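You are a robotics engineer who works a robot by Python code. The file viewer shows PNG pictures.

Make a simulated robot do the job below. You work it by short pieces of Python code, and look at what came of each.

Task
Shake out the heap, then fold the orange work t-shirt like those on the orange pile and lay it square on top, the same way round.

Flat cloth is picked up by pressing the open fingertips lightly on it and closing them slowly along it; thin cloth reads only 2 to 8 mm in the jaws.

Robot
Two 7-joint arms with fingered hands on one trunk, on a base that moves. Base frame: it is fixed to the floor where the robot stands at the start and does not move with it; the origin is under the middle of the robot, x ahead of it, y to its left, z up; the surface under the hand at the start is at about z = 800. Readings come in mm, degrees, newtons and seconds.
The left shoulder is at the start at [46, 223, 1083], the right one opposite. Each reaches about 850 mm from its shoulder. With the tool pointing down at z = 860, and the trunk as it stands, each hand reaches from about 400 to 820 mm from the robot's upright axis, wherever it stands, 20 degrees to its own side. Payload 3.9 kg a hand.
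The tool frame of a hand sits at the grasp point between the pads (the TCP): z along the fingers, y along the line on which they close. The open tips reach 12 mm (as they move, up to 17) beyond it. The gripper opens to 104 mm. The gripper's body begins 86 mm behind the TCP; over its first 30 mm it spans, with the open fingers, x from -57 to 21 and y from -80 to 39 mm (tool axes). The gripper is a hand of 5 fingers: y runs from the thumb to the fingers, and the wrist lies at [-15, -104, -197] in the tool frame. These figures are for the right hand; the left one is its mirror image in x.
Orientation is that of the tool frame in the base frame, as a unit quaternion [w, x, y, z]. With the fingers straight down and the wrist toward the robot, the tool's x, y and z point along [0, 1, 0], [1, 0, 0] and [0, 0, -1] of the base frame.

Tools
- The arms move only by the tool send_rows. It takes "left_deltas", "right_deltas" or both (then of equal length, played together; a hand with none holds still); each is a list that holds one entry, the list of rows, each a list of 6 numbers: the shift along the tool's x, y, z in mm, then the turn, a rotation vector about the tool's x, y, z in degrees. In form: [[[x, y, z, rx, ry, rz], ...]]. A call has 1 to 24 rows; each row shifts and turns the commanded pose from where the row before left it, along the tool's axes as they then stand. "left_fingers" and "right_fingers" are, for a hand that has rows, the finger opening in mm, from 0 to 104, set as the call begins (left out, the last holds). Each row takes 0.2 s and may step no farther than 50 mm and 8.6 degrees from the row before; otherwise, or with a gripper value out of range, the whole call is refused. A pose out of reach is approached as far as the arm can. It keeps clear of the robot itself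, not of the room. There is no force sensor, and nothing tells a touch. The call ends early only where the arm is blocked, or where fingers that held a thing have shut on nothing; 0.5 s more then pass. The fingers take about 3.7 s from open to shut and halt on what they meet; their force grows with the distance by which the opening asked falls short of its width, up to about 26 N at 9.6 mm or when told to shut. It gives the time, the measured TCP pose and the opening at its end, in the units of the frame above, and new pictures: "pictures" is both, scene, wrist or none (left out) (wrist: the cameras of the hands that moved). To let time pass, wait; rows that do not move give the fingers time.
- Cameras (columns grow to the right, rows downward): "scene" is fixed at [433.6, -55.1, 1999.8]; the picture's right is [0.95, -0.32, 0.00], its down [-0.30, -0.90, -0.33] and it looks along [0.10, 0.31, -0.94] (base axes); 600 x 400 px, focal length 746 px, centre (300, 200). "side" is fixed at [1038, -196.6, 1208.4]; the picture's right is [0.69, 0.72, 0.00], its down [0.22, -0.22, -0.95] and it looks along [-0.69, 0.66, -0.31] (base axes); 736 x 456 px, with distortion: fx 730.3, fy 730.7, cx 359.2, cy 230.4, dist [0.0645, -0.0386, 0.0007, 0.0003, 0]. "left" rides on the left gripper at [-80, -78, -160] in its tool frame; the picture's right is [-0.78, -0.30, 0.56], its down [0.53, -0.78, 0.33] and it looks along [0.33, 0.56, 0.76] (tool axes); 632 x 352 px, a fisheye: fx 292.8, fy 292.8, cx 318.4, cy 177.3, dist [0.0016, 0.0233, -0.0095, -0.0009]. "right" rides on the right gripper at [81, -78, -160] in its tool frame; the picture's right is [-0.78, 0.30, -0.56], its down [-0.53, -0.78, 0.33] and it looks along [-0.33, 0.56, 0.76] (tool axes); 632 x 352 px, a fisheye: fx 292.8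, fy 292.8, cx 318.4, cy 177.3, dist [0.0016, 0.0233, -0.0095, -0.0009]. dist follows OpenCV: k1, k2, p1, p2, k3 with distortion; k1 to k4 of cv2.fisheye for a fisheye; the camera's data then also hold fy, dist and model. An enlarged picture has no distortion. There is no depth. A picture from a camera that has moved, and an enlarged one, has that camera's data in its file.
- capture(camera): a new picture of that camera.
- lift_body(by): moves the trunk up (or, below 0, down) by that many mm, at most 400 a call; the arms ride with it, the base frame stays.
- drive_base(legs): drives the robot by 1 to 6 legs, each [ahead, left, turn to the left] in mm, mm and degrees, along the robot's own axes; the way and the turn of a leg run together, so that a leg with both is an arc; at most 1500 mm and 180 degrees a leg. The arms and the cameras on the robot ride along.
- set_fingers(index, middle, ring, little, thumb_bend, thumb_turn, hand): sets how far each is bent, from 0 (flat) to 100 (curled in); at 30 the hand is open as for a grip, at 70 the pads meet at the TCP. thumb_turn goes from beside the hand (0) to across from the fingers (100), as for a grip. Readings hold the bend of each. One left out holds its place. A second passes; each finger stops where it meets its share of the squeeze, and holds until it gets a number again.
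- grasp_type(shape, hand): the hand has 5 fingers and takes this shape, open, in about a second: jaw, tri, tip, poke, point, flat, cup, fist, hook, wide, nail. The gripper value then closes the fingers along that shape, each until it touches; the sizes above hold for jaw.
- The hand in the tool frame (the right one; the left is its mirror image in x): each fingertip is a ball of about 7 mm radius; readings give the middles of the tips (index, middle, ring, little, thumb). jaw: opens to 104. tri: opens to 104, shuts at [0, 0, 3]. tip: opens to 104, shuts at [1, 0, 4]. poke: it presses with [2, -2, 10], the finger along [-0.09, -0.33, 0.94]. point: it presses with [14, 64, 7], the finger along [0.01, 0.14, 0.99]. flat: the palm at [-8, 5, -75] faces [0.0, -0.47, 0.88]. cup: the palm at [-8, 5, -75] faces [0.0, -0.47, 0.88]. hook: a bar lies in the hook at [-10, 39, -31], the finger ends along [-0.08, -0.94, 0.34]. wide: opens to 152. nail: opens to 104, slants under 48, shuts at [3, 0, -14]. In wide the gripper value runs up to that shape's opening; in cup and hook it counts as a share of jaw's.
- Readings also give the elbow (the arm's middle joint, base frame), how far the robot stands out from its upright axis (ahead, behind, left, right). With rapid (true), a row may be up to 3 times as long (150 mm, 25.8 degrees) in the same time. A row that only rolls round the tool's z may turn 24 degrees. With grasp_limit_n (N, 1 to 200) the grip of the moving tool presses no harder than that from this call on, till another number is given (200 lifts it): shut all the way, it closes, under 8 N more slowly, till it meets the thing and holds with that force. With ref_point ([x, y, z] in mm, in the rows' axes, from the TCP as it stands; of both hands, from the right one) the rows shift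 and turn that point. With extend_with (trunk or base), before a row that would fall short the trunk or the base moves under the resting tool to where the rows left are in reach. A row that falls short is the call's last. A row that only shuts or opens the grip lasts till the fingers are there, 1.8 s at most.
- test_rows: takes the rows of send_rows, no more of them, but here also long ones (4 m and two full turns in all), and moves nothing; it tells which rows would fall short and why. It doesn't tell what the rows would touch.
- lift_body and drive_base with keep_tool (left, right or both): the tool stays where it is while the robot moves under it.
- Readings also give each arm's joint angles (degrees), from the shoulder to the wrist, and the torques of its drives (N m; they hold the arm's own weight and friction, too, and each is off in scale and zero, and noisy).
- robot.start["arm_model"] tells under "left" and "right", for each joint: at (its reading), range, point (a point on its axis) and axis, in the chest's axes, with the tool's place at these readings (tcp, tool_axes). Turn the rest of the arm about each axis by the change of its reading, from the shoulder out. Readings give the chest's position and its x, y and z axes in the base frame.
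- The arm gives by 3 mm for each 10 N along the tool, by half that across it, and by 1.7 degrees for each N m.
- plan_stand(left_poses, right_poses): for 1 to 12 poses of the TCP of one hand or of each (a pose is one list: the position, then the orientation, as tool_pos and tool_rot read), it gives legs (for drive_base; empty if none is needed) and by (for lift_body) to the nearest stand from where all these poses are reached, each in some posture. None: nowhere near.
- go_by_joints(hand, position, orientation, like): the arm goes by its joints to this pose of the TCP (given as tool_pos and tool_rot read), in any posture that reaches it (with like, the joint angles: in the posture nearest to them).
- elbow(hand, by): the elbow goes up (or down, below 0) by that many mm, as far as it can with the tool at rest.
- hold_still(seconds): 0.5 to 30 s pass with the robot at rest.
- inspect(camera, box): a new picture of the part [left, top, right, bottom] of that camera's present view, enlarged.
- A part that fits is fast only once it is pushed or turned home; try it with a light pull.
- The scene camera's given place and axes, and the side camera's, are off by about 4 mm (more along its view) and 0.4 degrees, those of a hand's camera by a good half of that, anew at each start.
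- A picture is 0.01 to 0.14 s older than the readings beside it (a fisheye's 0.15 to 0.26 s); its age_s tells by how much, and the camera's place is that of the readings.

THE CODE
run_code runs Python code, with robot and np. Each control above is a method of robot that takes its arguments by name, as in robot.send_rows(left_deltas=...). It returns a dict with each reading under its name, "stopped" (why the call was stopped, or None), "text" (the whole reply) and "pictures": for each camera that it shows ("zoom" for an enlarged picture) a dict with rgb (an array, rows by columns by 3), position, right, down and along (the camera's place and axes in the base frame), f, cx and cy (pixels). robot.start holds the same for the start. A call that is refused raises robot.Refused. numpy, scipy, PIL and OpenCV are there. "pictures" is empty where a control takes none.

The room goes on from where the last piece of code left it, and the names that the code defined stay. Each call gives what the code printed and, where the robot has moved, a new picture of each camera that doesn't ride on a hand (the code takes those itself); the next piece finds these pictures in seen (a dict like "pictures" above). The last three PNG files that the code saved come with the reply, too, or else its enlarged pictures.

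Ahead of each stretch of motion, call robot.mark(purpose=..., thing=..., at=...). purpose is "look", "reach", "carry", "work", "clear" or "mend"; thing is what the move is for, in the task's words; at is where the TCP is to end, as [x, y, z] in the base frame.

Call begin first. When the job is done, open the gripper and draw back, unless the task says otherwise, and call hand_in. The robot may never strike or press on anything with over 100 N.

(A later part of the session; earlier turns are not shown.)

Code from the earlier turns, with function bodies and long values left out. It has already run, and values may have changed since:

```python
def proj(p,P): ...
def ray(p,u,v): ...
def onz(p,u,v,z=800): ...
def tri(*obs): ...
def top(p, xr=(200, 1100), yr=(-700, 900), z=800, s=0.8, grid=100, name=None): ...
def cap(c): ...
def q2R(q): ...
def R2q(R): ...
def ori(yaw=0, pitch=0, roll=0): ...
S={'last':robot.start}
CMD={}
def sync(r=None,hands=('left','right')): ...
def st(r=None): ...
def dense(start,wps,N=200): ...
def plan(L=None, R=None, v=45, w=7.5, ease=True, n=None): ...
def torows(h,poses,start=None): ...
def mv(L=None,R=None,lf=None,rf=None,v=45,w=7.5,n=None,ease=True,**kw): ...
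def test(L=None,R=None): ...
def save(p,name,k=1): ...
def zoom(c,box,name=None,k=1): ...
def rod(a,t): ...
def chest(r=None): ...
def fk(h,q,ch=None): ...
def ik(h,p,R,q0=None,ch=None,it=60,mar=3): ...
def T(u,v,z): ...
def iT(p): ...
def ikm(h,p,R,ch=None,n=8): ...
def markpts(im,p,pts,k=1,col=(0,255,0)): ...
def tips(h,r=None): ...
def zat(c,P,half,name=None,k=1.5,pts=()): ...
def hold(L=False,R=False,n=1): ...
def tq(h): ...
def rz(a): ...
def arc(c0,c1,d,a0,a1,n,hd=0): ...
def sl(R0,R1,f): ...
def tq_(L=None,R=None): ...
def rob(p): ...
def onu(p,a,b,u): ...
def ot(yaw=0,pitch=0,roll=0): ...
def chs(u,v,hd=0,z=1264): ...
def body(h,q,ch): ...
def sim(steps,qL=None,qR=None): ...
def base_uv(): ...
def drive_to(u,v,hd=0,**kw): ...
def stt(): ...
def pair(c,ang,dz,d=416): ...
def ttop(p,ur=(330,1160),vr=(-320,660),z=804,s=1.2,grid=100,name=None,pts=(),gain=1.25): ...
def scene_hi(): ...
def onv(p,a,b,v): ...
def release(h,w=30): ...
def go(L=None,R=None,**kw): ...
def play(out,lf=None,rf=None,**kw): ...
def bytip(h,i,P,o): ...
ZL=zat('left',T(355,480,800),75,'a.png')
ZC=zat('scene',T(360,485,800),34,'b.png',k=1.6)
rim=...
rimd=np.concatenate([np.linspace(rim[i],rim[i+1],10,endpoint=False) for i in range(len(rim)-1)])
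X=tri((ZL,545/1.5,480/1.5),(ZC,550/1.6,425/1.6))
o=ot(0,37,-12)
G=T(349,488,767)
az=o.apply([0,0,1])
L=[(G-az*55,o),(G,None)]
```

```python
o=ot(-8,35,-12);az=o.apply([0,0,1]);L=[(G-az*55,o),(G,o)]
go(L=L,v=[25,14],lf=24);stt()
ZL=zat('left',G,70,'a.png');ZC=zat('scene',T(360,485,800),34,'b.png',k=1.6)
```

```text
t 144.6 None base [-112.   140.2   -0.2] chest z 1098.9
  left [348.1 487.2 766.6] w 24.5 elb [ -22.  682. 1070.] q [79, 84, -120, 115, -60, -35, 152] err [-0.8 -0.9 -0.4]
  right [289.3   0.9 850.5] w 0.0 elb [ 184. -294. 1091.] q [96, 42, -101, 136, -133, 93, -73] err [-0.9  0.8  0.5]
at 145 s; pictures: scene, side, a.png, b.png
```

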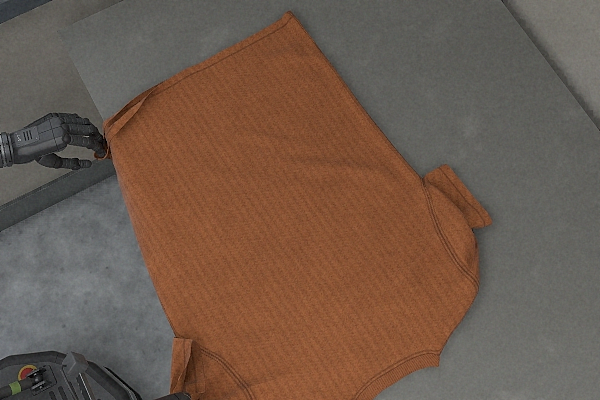

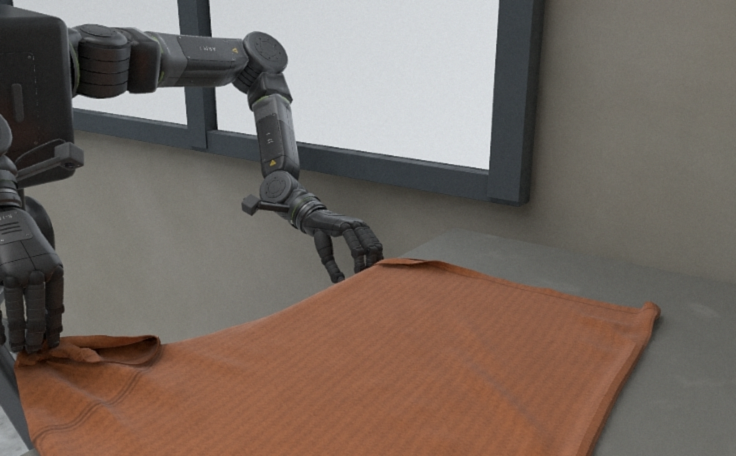

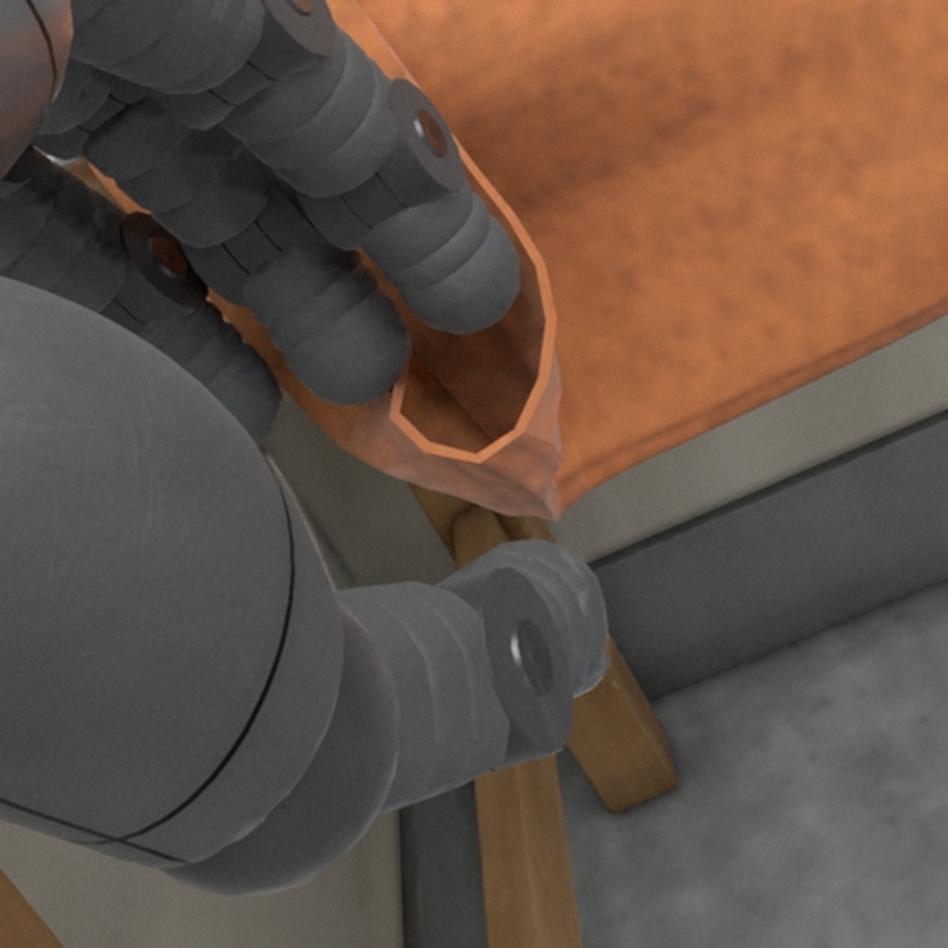

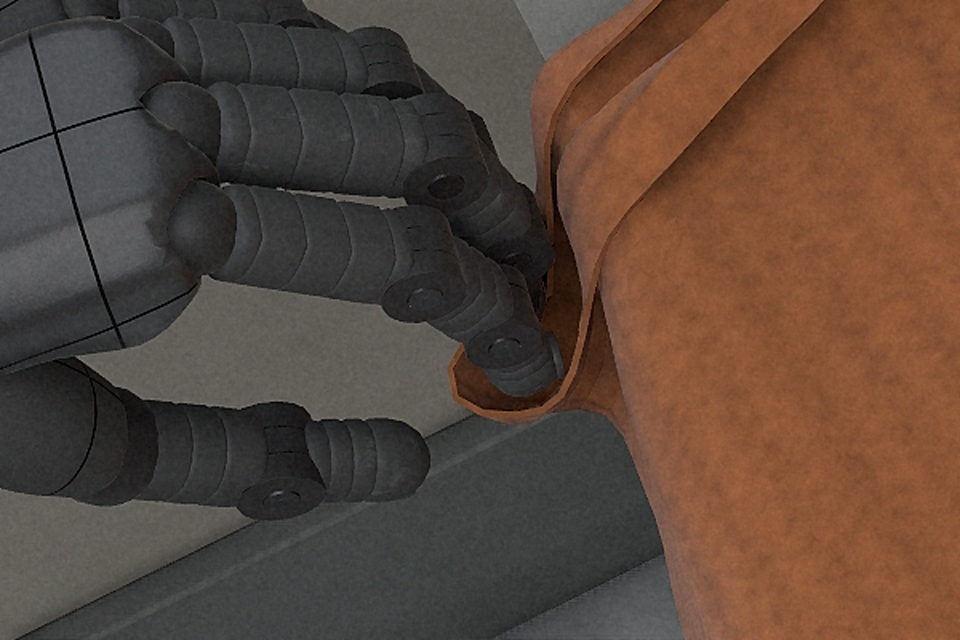

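```python
mv(L=[(T(352,486,757),None)],n=2);play(hold(L=True,n=1),lf=0);stt()
ZL=zat('left',G,70,'a.png');ZC=zat('scene',T(360,485,800),34,'b.png',k=1.6)
PR=cap('right');ttop([PR]+scene_hi(),ur=(230,1000),vr=(-250,650),name='c.png');
```

```text
t 147.0 None base [-112.   140.2   -0.2] chest z 1098.9
  left [351.1 485.5 757. ] w 0.0 elb [ -14.  680. 1066.] q [78, 82, -121, 113, -61, -36, 153] err [-0.8 -0.6  0. ]
  right [289.3   0.9 850.5] w 0.0 elb [ 184. -294. 1091.] q [96, 42, -101, 136, -133, 93, -73] err [-0.9  0.8  0.5]
at 148 s; pictures: scene, side, a.png, b.png, c.png
```

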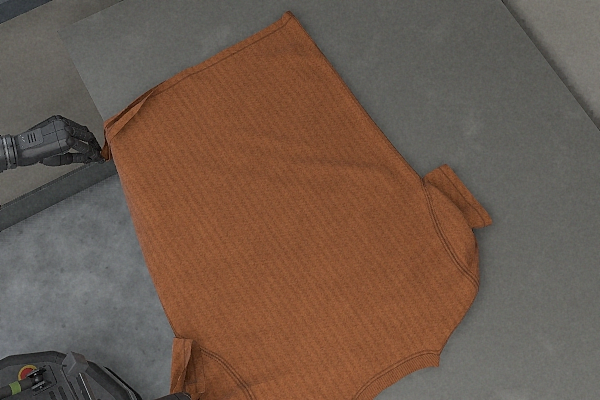

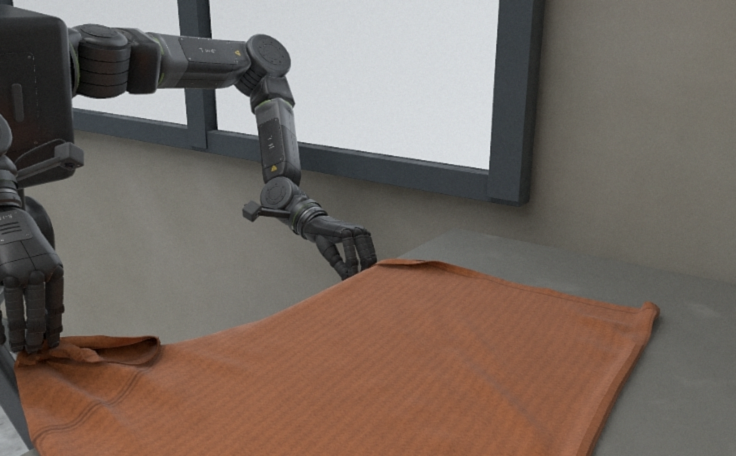

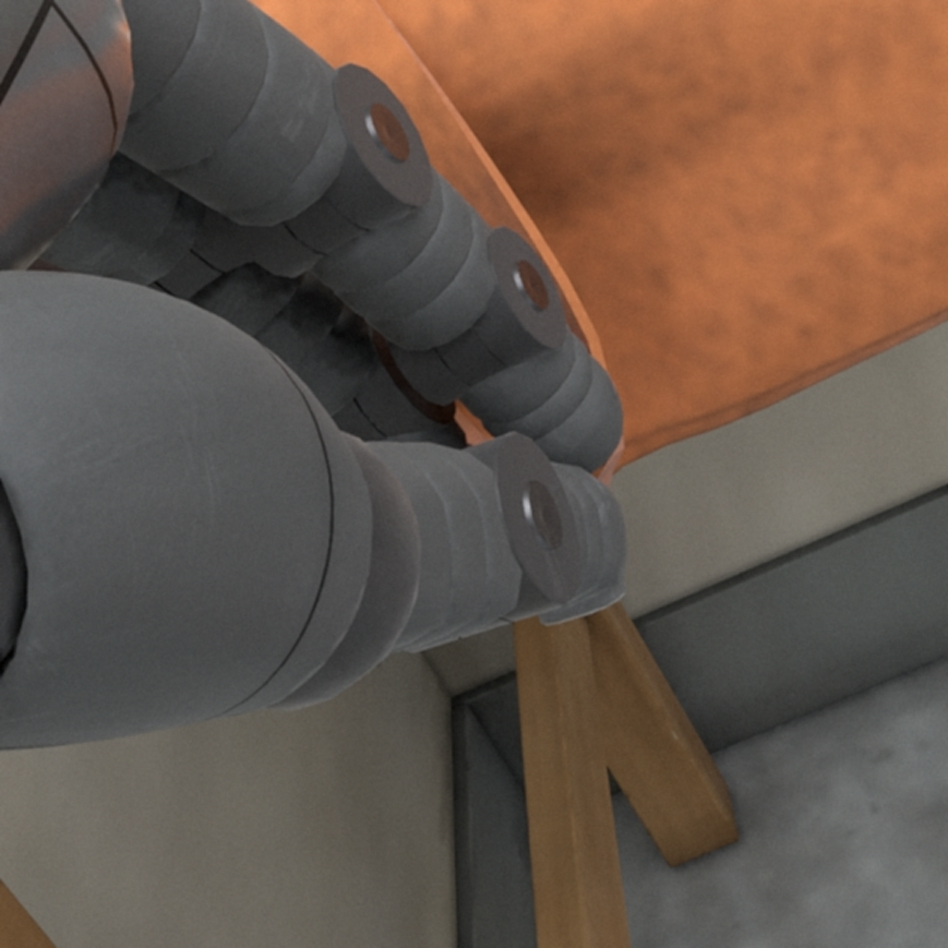

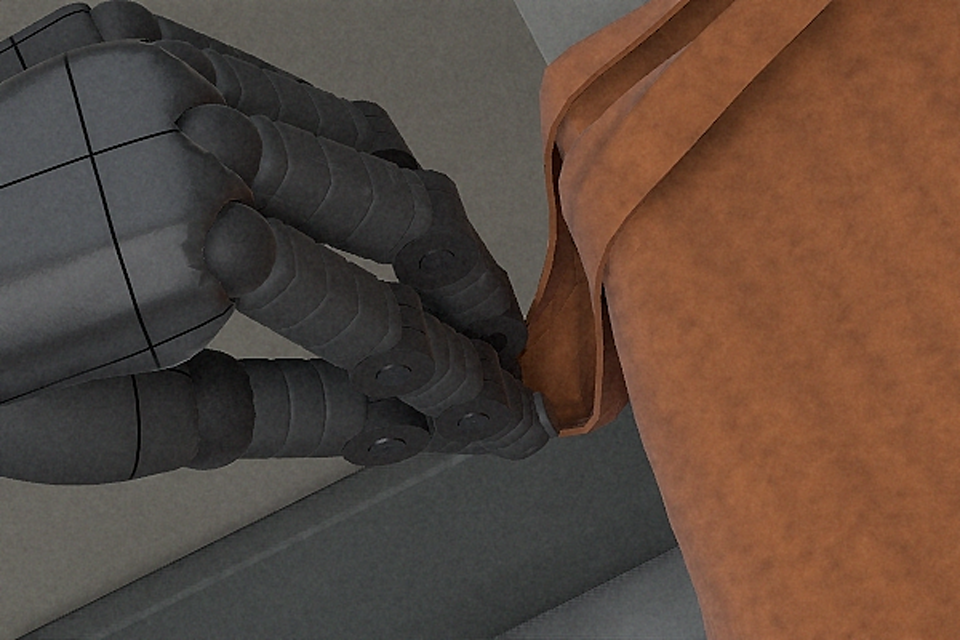

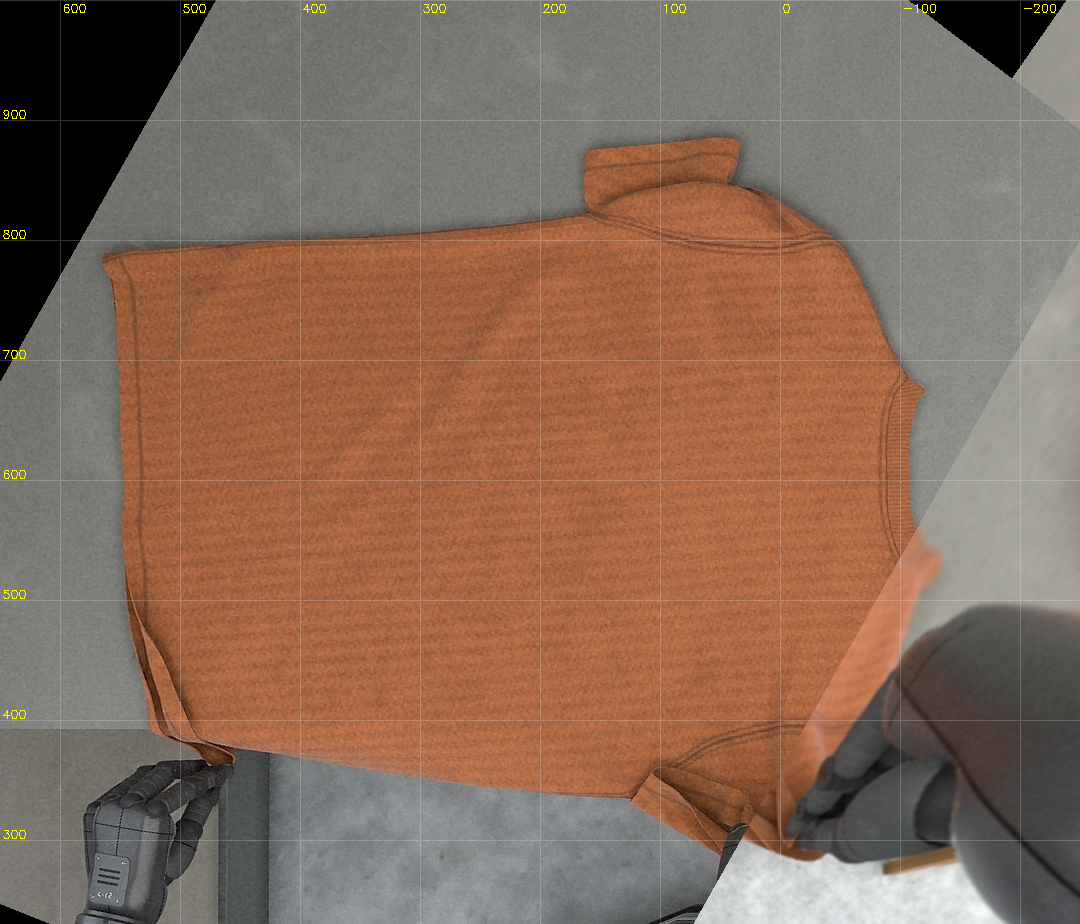

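```python
robot.mark(purpose='work',thing='t-shirt: fold the near side onto the back',at=T(503,532,838).round().tolist())
L=[(T(335,515,800),ot(0,30,-30)),(T(355,532,858),ot(0,18,-42)),(T(420,535,888),ot(0,3,-42))]
Rr=[(T(320,0,885),ot(-20,0)),(T(380,0,940),ot(-32,0)),(T(465,3,985),ot(-42,0))]
go(L=L,R=Rr,v=25,w=6);stt()
ttop(scene_hi(),ur=(230,1000),vr=(-250,650),name='c.png');zat('left',CMD['left'][0],110,'a.png');save(cap('right'),'b.png',1.6)
```

```text
t 152.4 None base [-112.   140.2   -0.2] chest z 1098.3
  left [419.1 535.1 887.9] w 0.0 elb [  13.  675. 1112.] q [117, 78, -129, 85, -30, 35, 165] err [-0.9 -0.1 -0.1]
  right [464.9   3.1 984. ] w 0.0 elb [ 226. -204. 1171.] q [111, 24, -95, 89, -113, 101, -78] err [-0.1  0.1 -1. ]
at 154 s; pictures: scene, side, c.png, a.png, b.png
```

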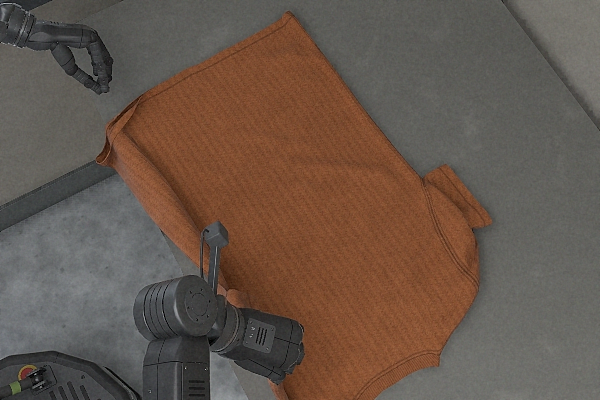

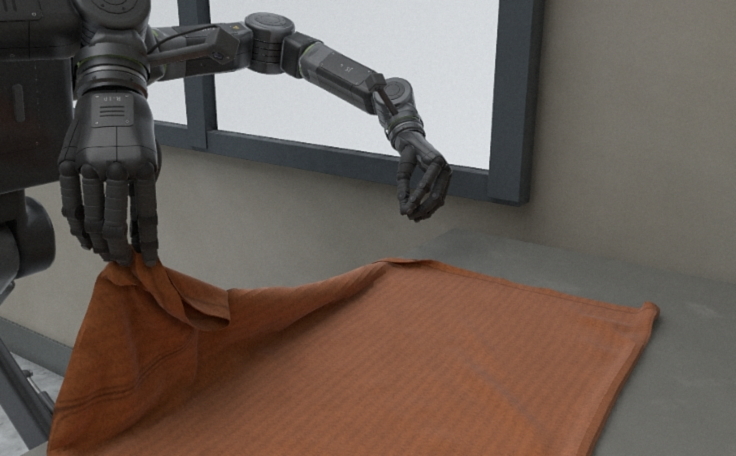

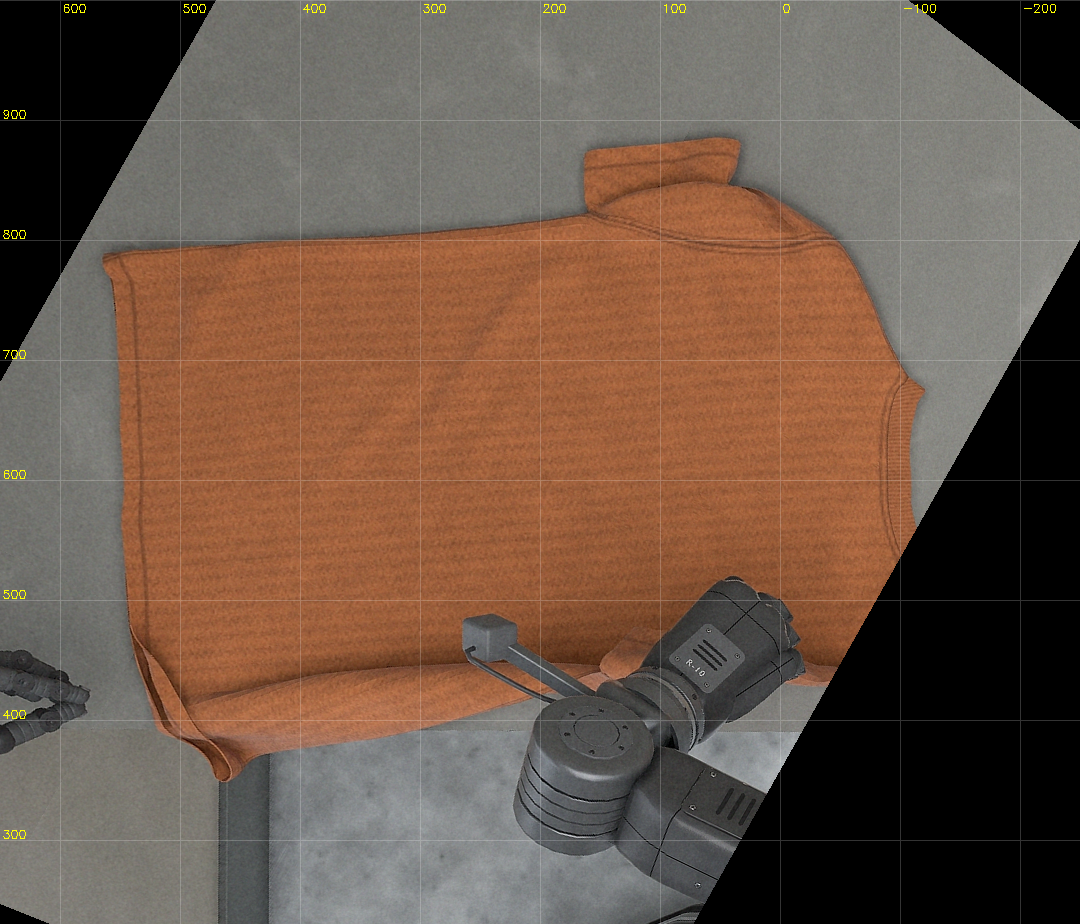

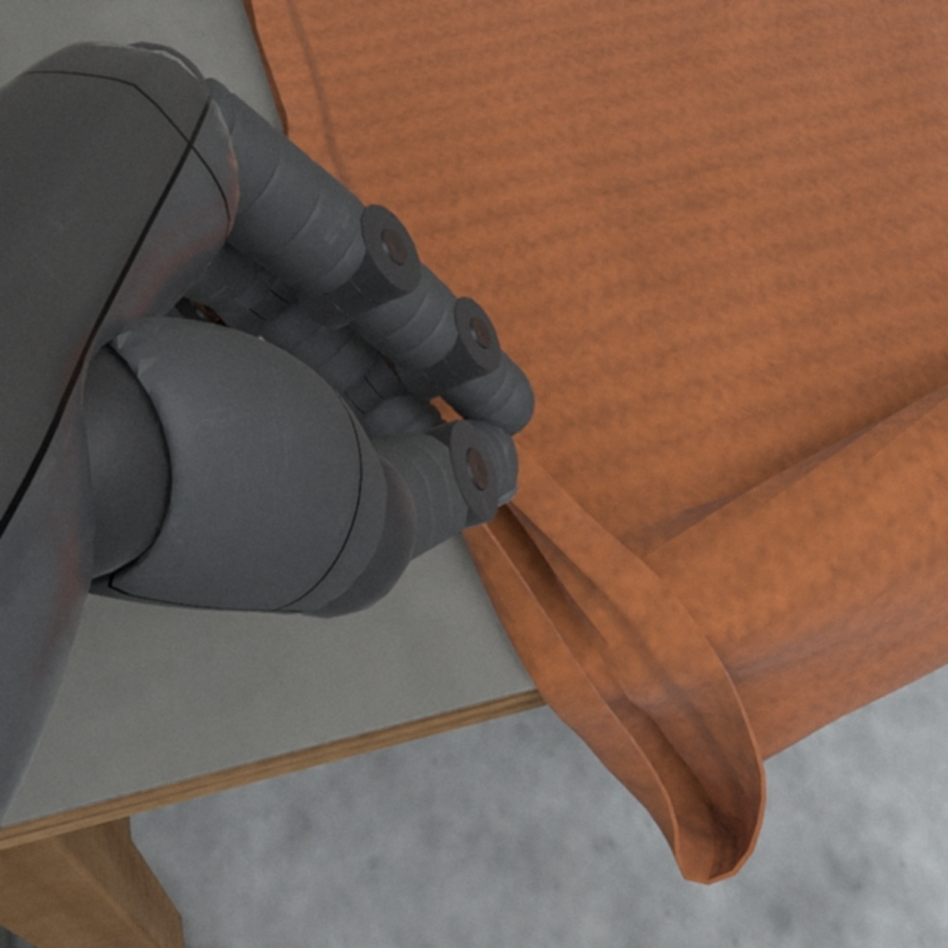

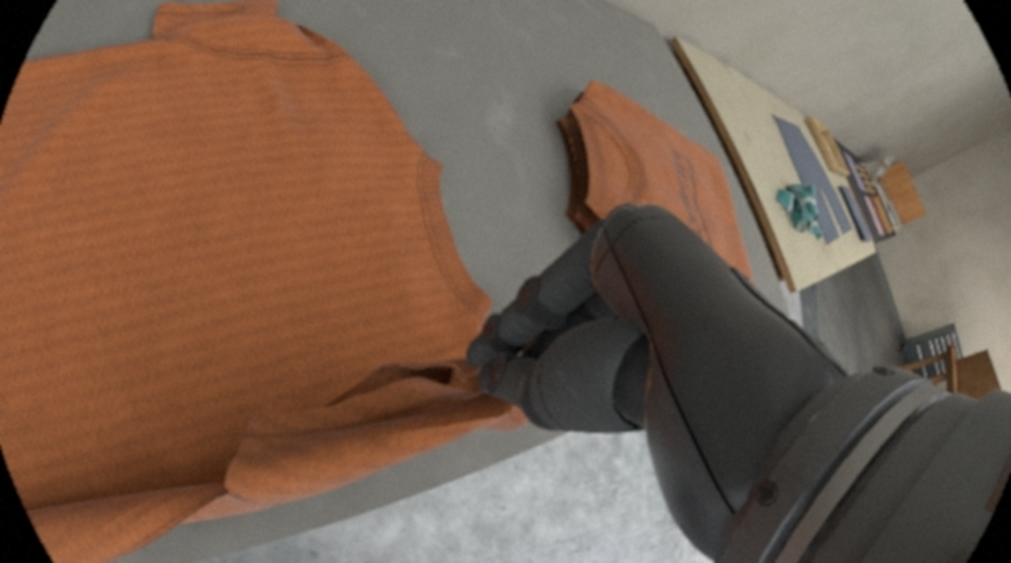

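```python
robot.mark(purpose='work',thing='t-shirt: fold the near side onto the back',at=T(685,10,826).round().tolist())
drive_to(70,140,keep_tool='right');stt()
Rr=[(T(570,7,935),ot(-52,0)),(T(650,10,865),ot(-58,0)),(T(680,10,830),ot(-60,0))]
go(R=Rr,v=25,w=6);stt()
PR=cap('right');ttop([PR]+scene_hi(),ur=(300,1000),vr=(-250,650),name='c.png');save(PR,'b.png',1.6);zoom('side',[60,200,500,456],'a.png',1.6)
```

```text
base [ 71.7 135.   -0.4] None 158.8
t 158.8 None base [ 71.7 135.   -0.4] chest z 1098.3
  left [599.7 533.9 888.2] w 0.0 elb [ 194.  674. 1112.] q [117, 78, -129, 85, -30, 35, 165] err [0. 0. 0.]
  right [462.4   1.4 985.2] w 0.0 elb [ 386. -244. 1181.] q [114, 31, -88, 127, -99, 116, -48] err [0. 0. 0.]
t 161.9 None base [ 71.7 135.   -0.4] chest z 1097.5
  left [599.9 533.9 887.9] w 0.0 elb [ 193.  674. 1111.] q [118, 79, -129, 85, -30, 35, 165] err [ 0.2  0.1 -0.3]
  right [680.3   9.4 829.5] w 0.0 elb [ 434. -137. 1118.] q [102, 11, -113, 70, -110, 90, -59] err [ 0.4 -0.6 -0.5]
at 163 s; pictures: scene, side, c.png, b.png, a.png
```

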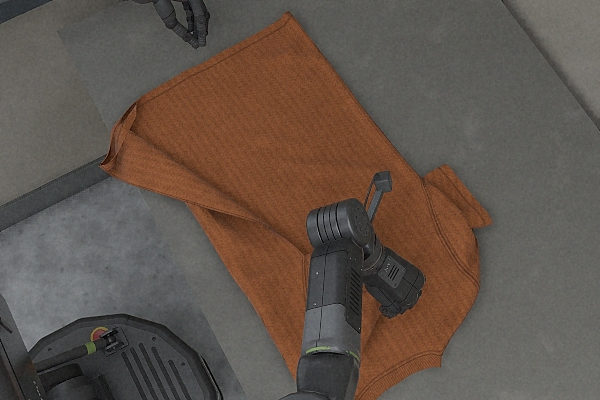

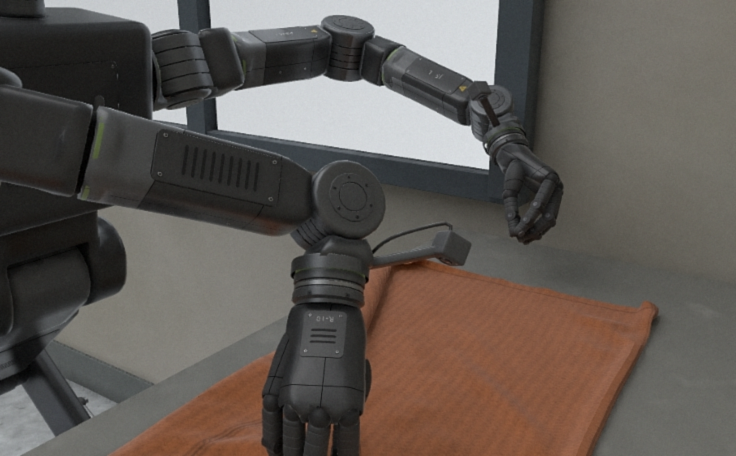

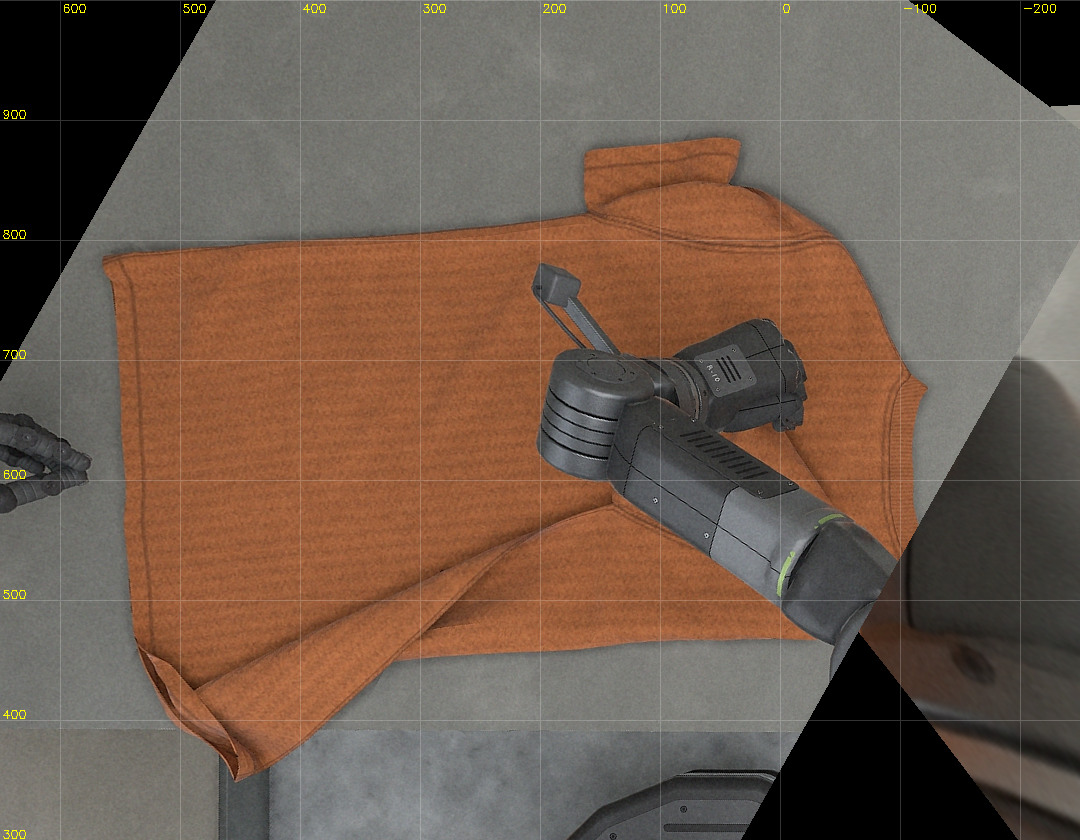

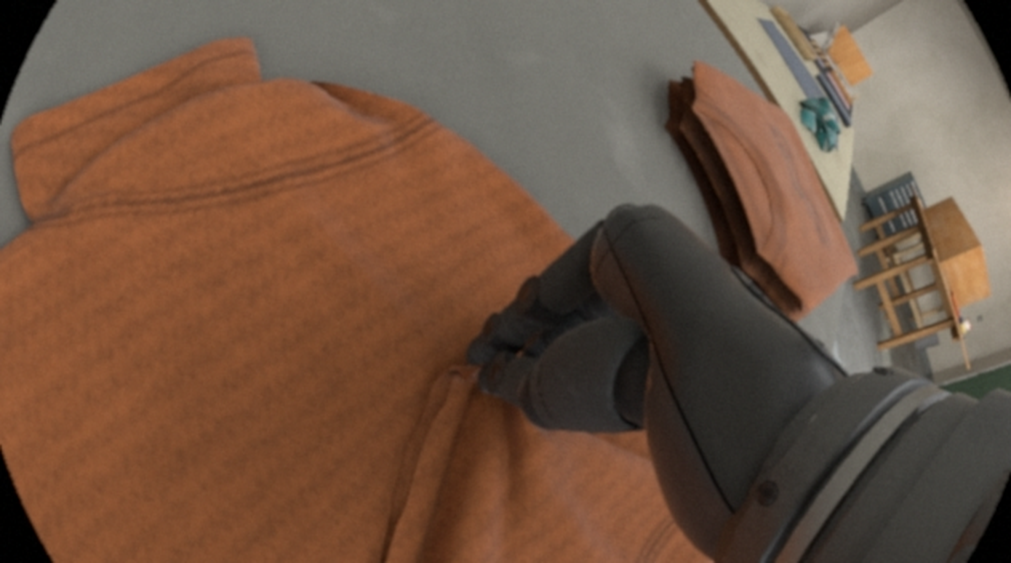

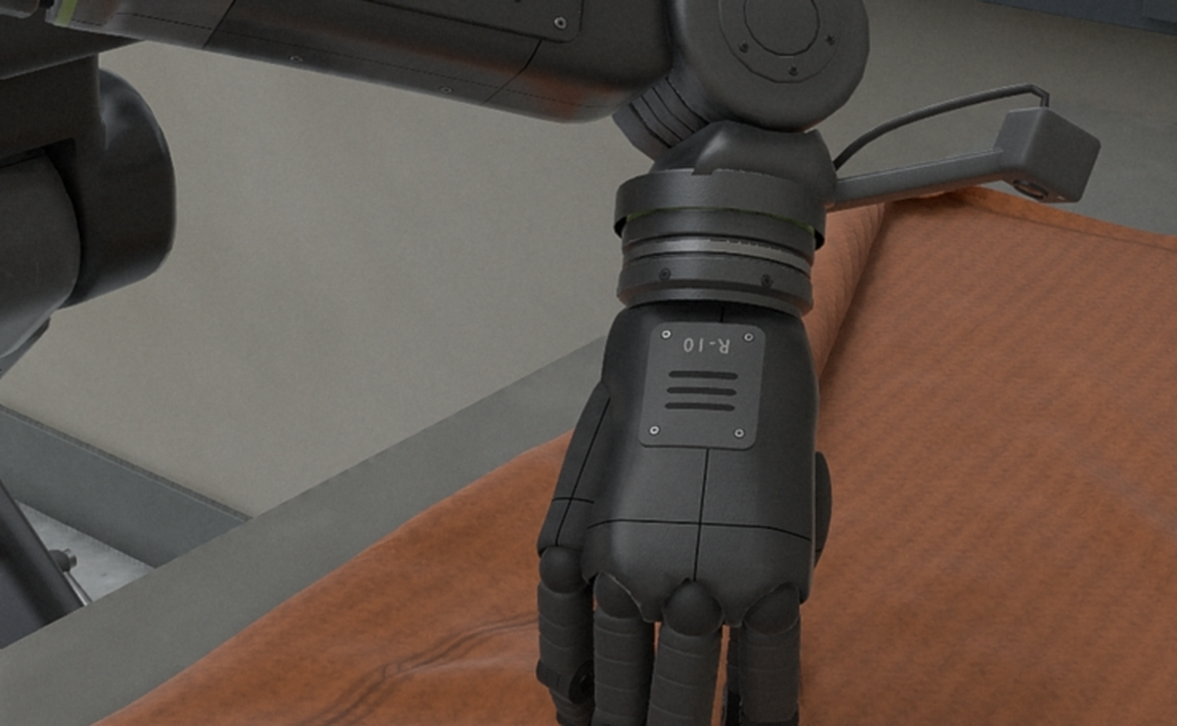

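```python
for o in (ot(-70,0,10),ot(-60,0,0),ot(-40,10,0)):
    for P in (T(362,470,875),T(362,460,795)):
        q,e=ik('left',P,o,q0=[95,80,-100,120,50,-50,40]);print(q.round(),round(e),iT(fk('left',q)[2][3]).round())
ZC=zat('scene',T(385,460,800),44,'b.png',k=1.8)
```

```text
[ 98. 109. -96. 134. 109. -56. -56.] 0 [  27.  674. 1088.]
[  88.  104. -106.  132.  101.  -38.  -59.] 0 [  54.  680. 1097.]
[ 99. 107. -97. 131. 111. -58. -43.] 0 [  40.  677. 1088.]
[  90.  102. -106.  129.  103.  -42.  -46.] 0 [  65.  682. 1094.]
[ 94. 118. -98. 138. 106. -38. -32.] 0 [ -20.  657. 1098.]
[  75.  109. -103.  134.   97.  -17.  -33.] 0 [  30.  673. 1122.]
at 163 s; pictures: b.png
```

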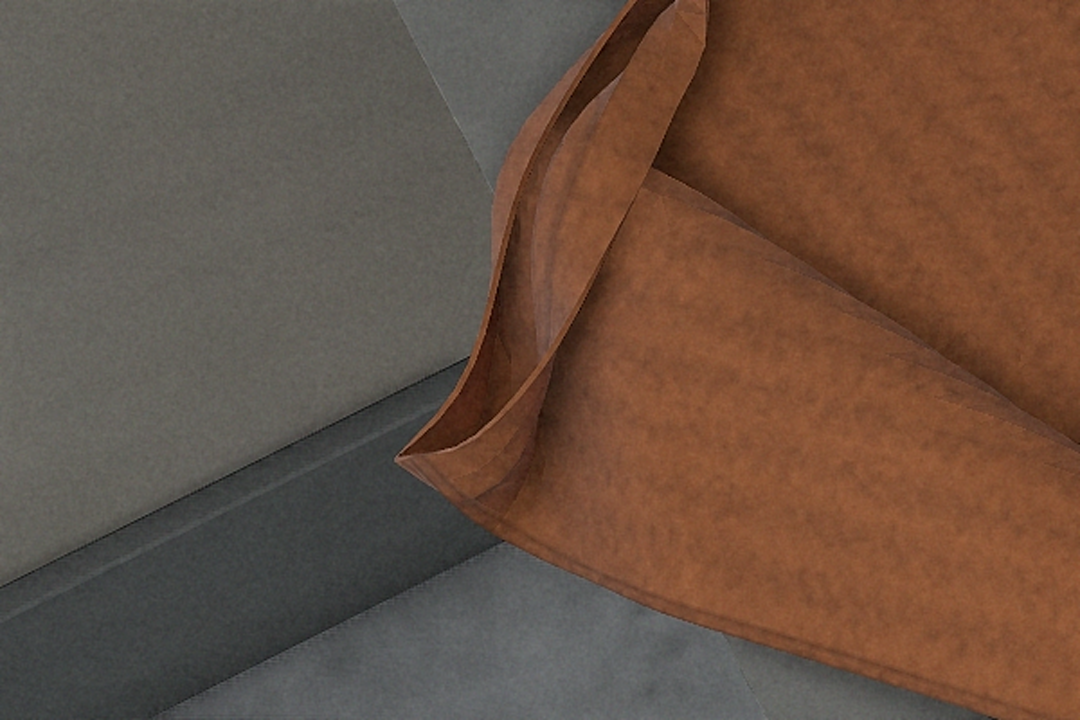

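```python
robot.mark(purpose='mend',thing='t-shirt: near hem corner, missed before',at=T(364,462,795).round().tolist())
r=robot.go_by_joints(hand='left',position=T(366,464,865).tolist(),orientation=R2q(ot(-55,0,0)),like=[99,107,-97,131,111,-58,-43]);S['last']=r;sync(hands=('left',));stt()
ZL=zat('left',T(360,460,795),75,'a.png')
```

```text
t 167.1 None base [ 71.7 135.   -0.4] chest z 1098.1
  left [365.8 464.6 865.5] w 0.0 elb [  41.  678. 1095.] q [94, 106, -95, 133, 106, -53, -35] err [0. 0. 0.]
  right [680.    9.6 829.4] w 0.0 elb [ 433. -136. 1118.] q [102, 11, -113, 70, -110, 90, -59] err [ 0.1 -0.4 -0.6]
at 167 s; pictures: scene, side, a.png
```

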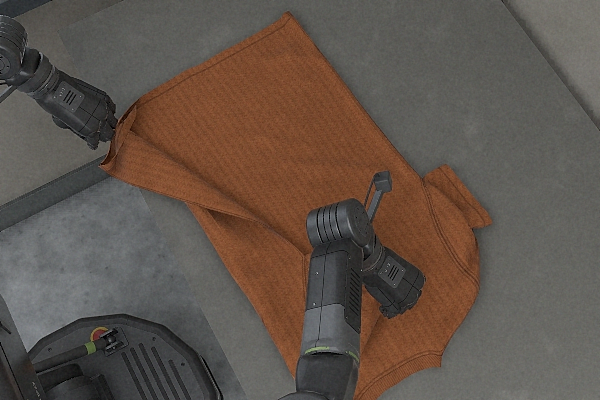

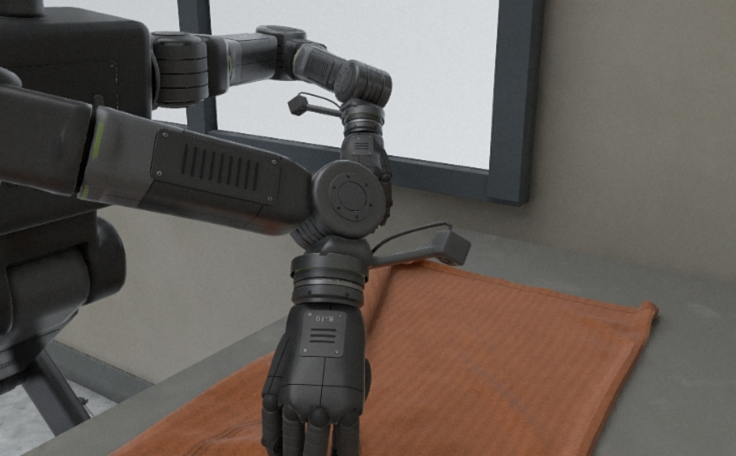

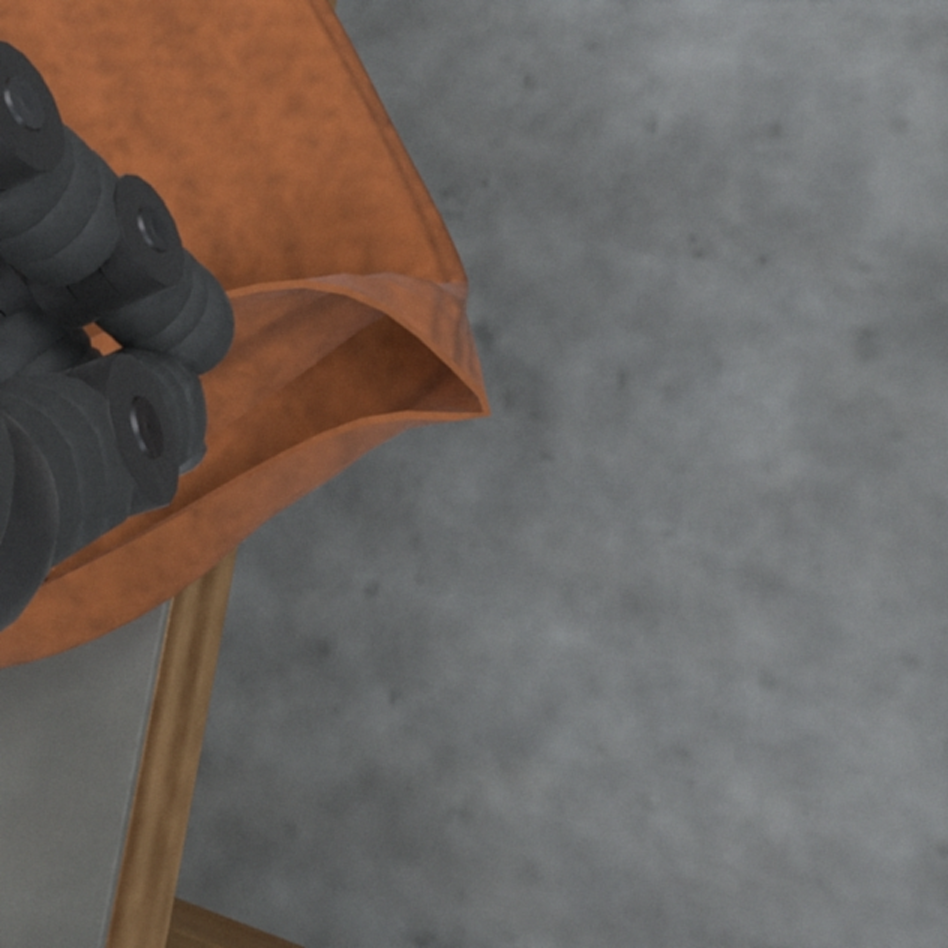

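```python
X=tri((ZL,487/1.5,412/1.5),(ZC,397/1.8,458/1.8));print('tip',iT(X[0]),X[1])
X=tri((ZL,467/1.5,288/1.5),(ZC,495/1.8,528/1.8));print('foot',iT(X[0]),X[1])
def match(pa,a,ka,pb,curve,kb):
    c=np.array(curve,float)/kb;cd=np.concatenate([np.linspace(c[i],c[i+1],12) for i in range(len(c)-1)])
    res=[tri((pa,a[0]/ka,a[1]/ka),(pb,*s)) for s in cd];i=int(np.argmin([r[1][0] for r in res]));print(a,(cd[i]*kb).round(),iT(res[i][0]),res[i][1])
for a in [(420,335),(345,292),(240,295)]:match(ZL,a,1.5,ZC,[(397,458),(450,450),(490,425),(540,365),(600,265),(650,175)],1.8)
for a in [(370,415),(290,445),(180,515)]:match(ZL,a,1.5,ZC,[(397,458),(440,410),(470,360),(495,290),(520,190),(560,110)],1.8)
```

```text
tip [349.4 456.5 798.3] [0.8, 0.8]
foot [360.1 436.4 788. ] [0.5, 0.5]
(420, 335) [440. 451.] [358.  448.1 808. ] [0.1, 0.1]
(345, 292) [479. 432.] [367.2 444.3 815.9] [0.0, 0.0]
(240, 295) [531. 376.] [381.9 447.5 821.4] [0.3, 0.3]
(370, 415) [451. 392.] [365.3 460.7 805.4] [0.0, 0.0]
(290, 445) [479. 335.] [375.9 467.4 809.4] [0.3, 0.3]
(180, 515) [506. 245.] [389.8 480.8 814.5] [0.4, 0.4]
at 167 s; pictures: none, as the robot has not moved
```

```python
o=ot(-50,22,20);az=o.apply([0,0,1]);G=T(365,449,792)-az*4
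go(L=[(G-az*40,o),(G,o)],v=[10,10],lf=38);stt();print([iT(t) for t in tips('left')])
ZL=zat('left',G,75,'a.png');ZC=zat('scene',T(385,460,800),44,'b.png',k=1.8)
```

```text
t 170.2 None base [ 71.7 135.   -0.4] chest z 1098.1
  left [363.2 448.1 794.9] w 37.8 elb [ -42.  643. 1048.] q [108, 122, -136, 135, 114, -18, -85] err [ 0.3 -1.2 -0.6]
  right [679.5   9.4 829.9] w 0.0 elb [ 433. -136. 1118.] q [102, 11, -113, 70, -110, 90, -59] err [-0.4 -0.7 -0.1]
[array([373.7, 423.3, 798.1]), array([386.7, 434. , 804.1]), array([397. , 442.9, 813.5]), array([402.8, 452.4, 830.8]), array([350.8, 469. , 782.6])]
at 170 s; pictures: scene, side, a.png, b.png
```

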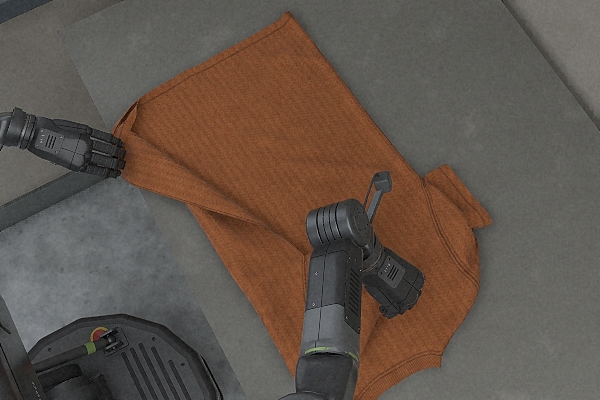

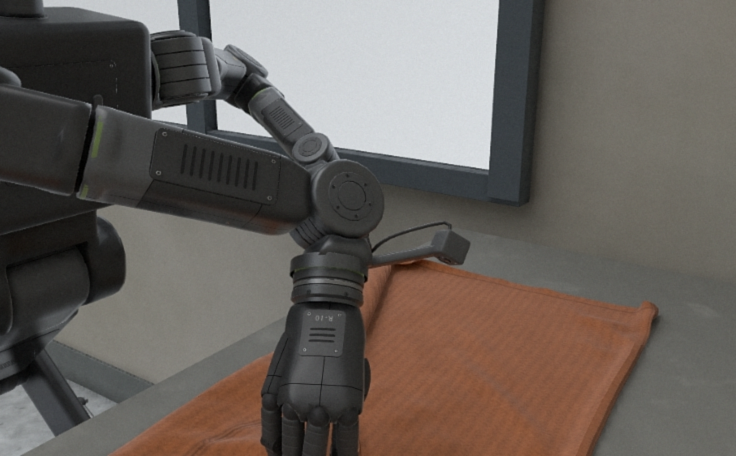

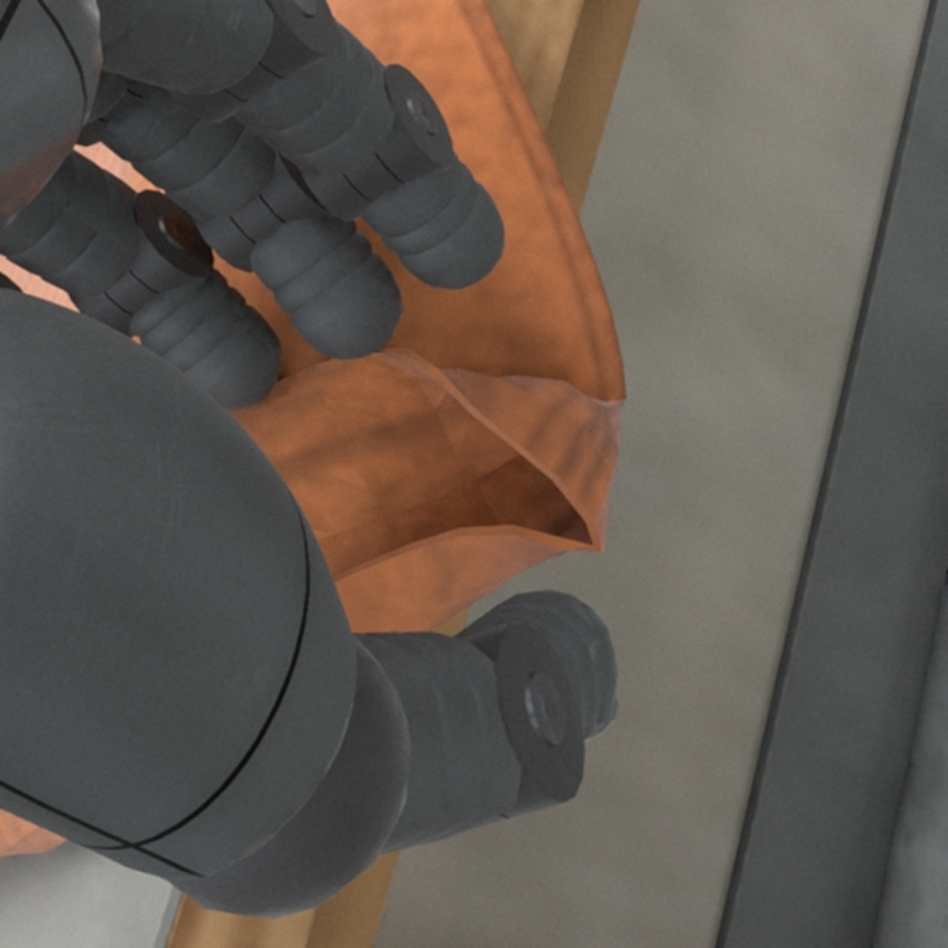

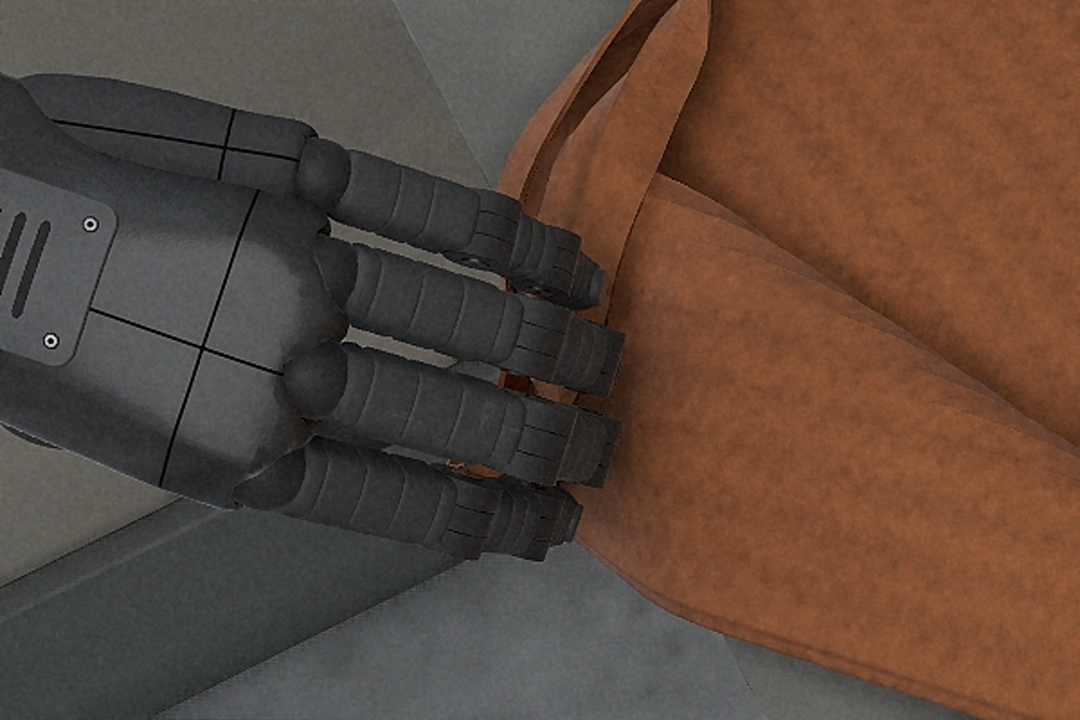

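```python
play(hold(L=True,n=1),lf=0)
robot.mark(purpose='work',thing='t-shirt: fold the near side onto the back',at=T(497,528,842).round().tolist())
L=[(T(358,480,825),ot(-45,28,5)),(T(375,515,865),ot(-28,22,-22)),(T(425,528,882),ot(-10,8,-42))]
print(tq_(L=L+[(T(497,528,842),ot(0,-15,-48))]))
go(L=L,v=22,w=6);stt()
ttop(scene_hi(),ur=(300,1000),vr=(-250,650),name='c.png');zat('left',CMD['left'][0],120,'a.png');
```

```text
every row is in reach
t 179.7 None base [ 71.7 135.   -0.4] chest z 1098.1
  left [425.  527.  881.9] w 0.0 elb [  26.  673. 1091.] q [95, 109, -105, 111, 144, -40, -25] err [ 0.2 -1.  -0.1]
  right [679.9   9.4 829.6] w 0.0 elb [ 433. -136. 1118.] q [102, 11, -113, 70, -110, 90, -59] err [ 0.  -0.6 -0.4]
at 181 s; pictures: scene, side, c.png, a.png
```

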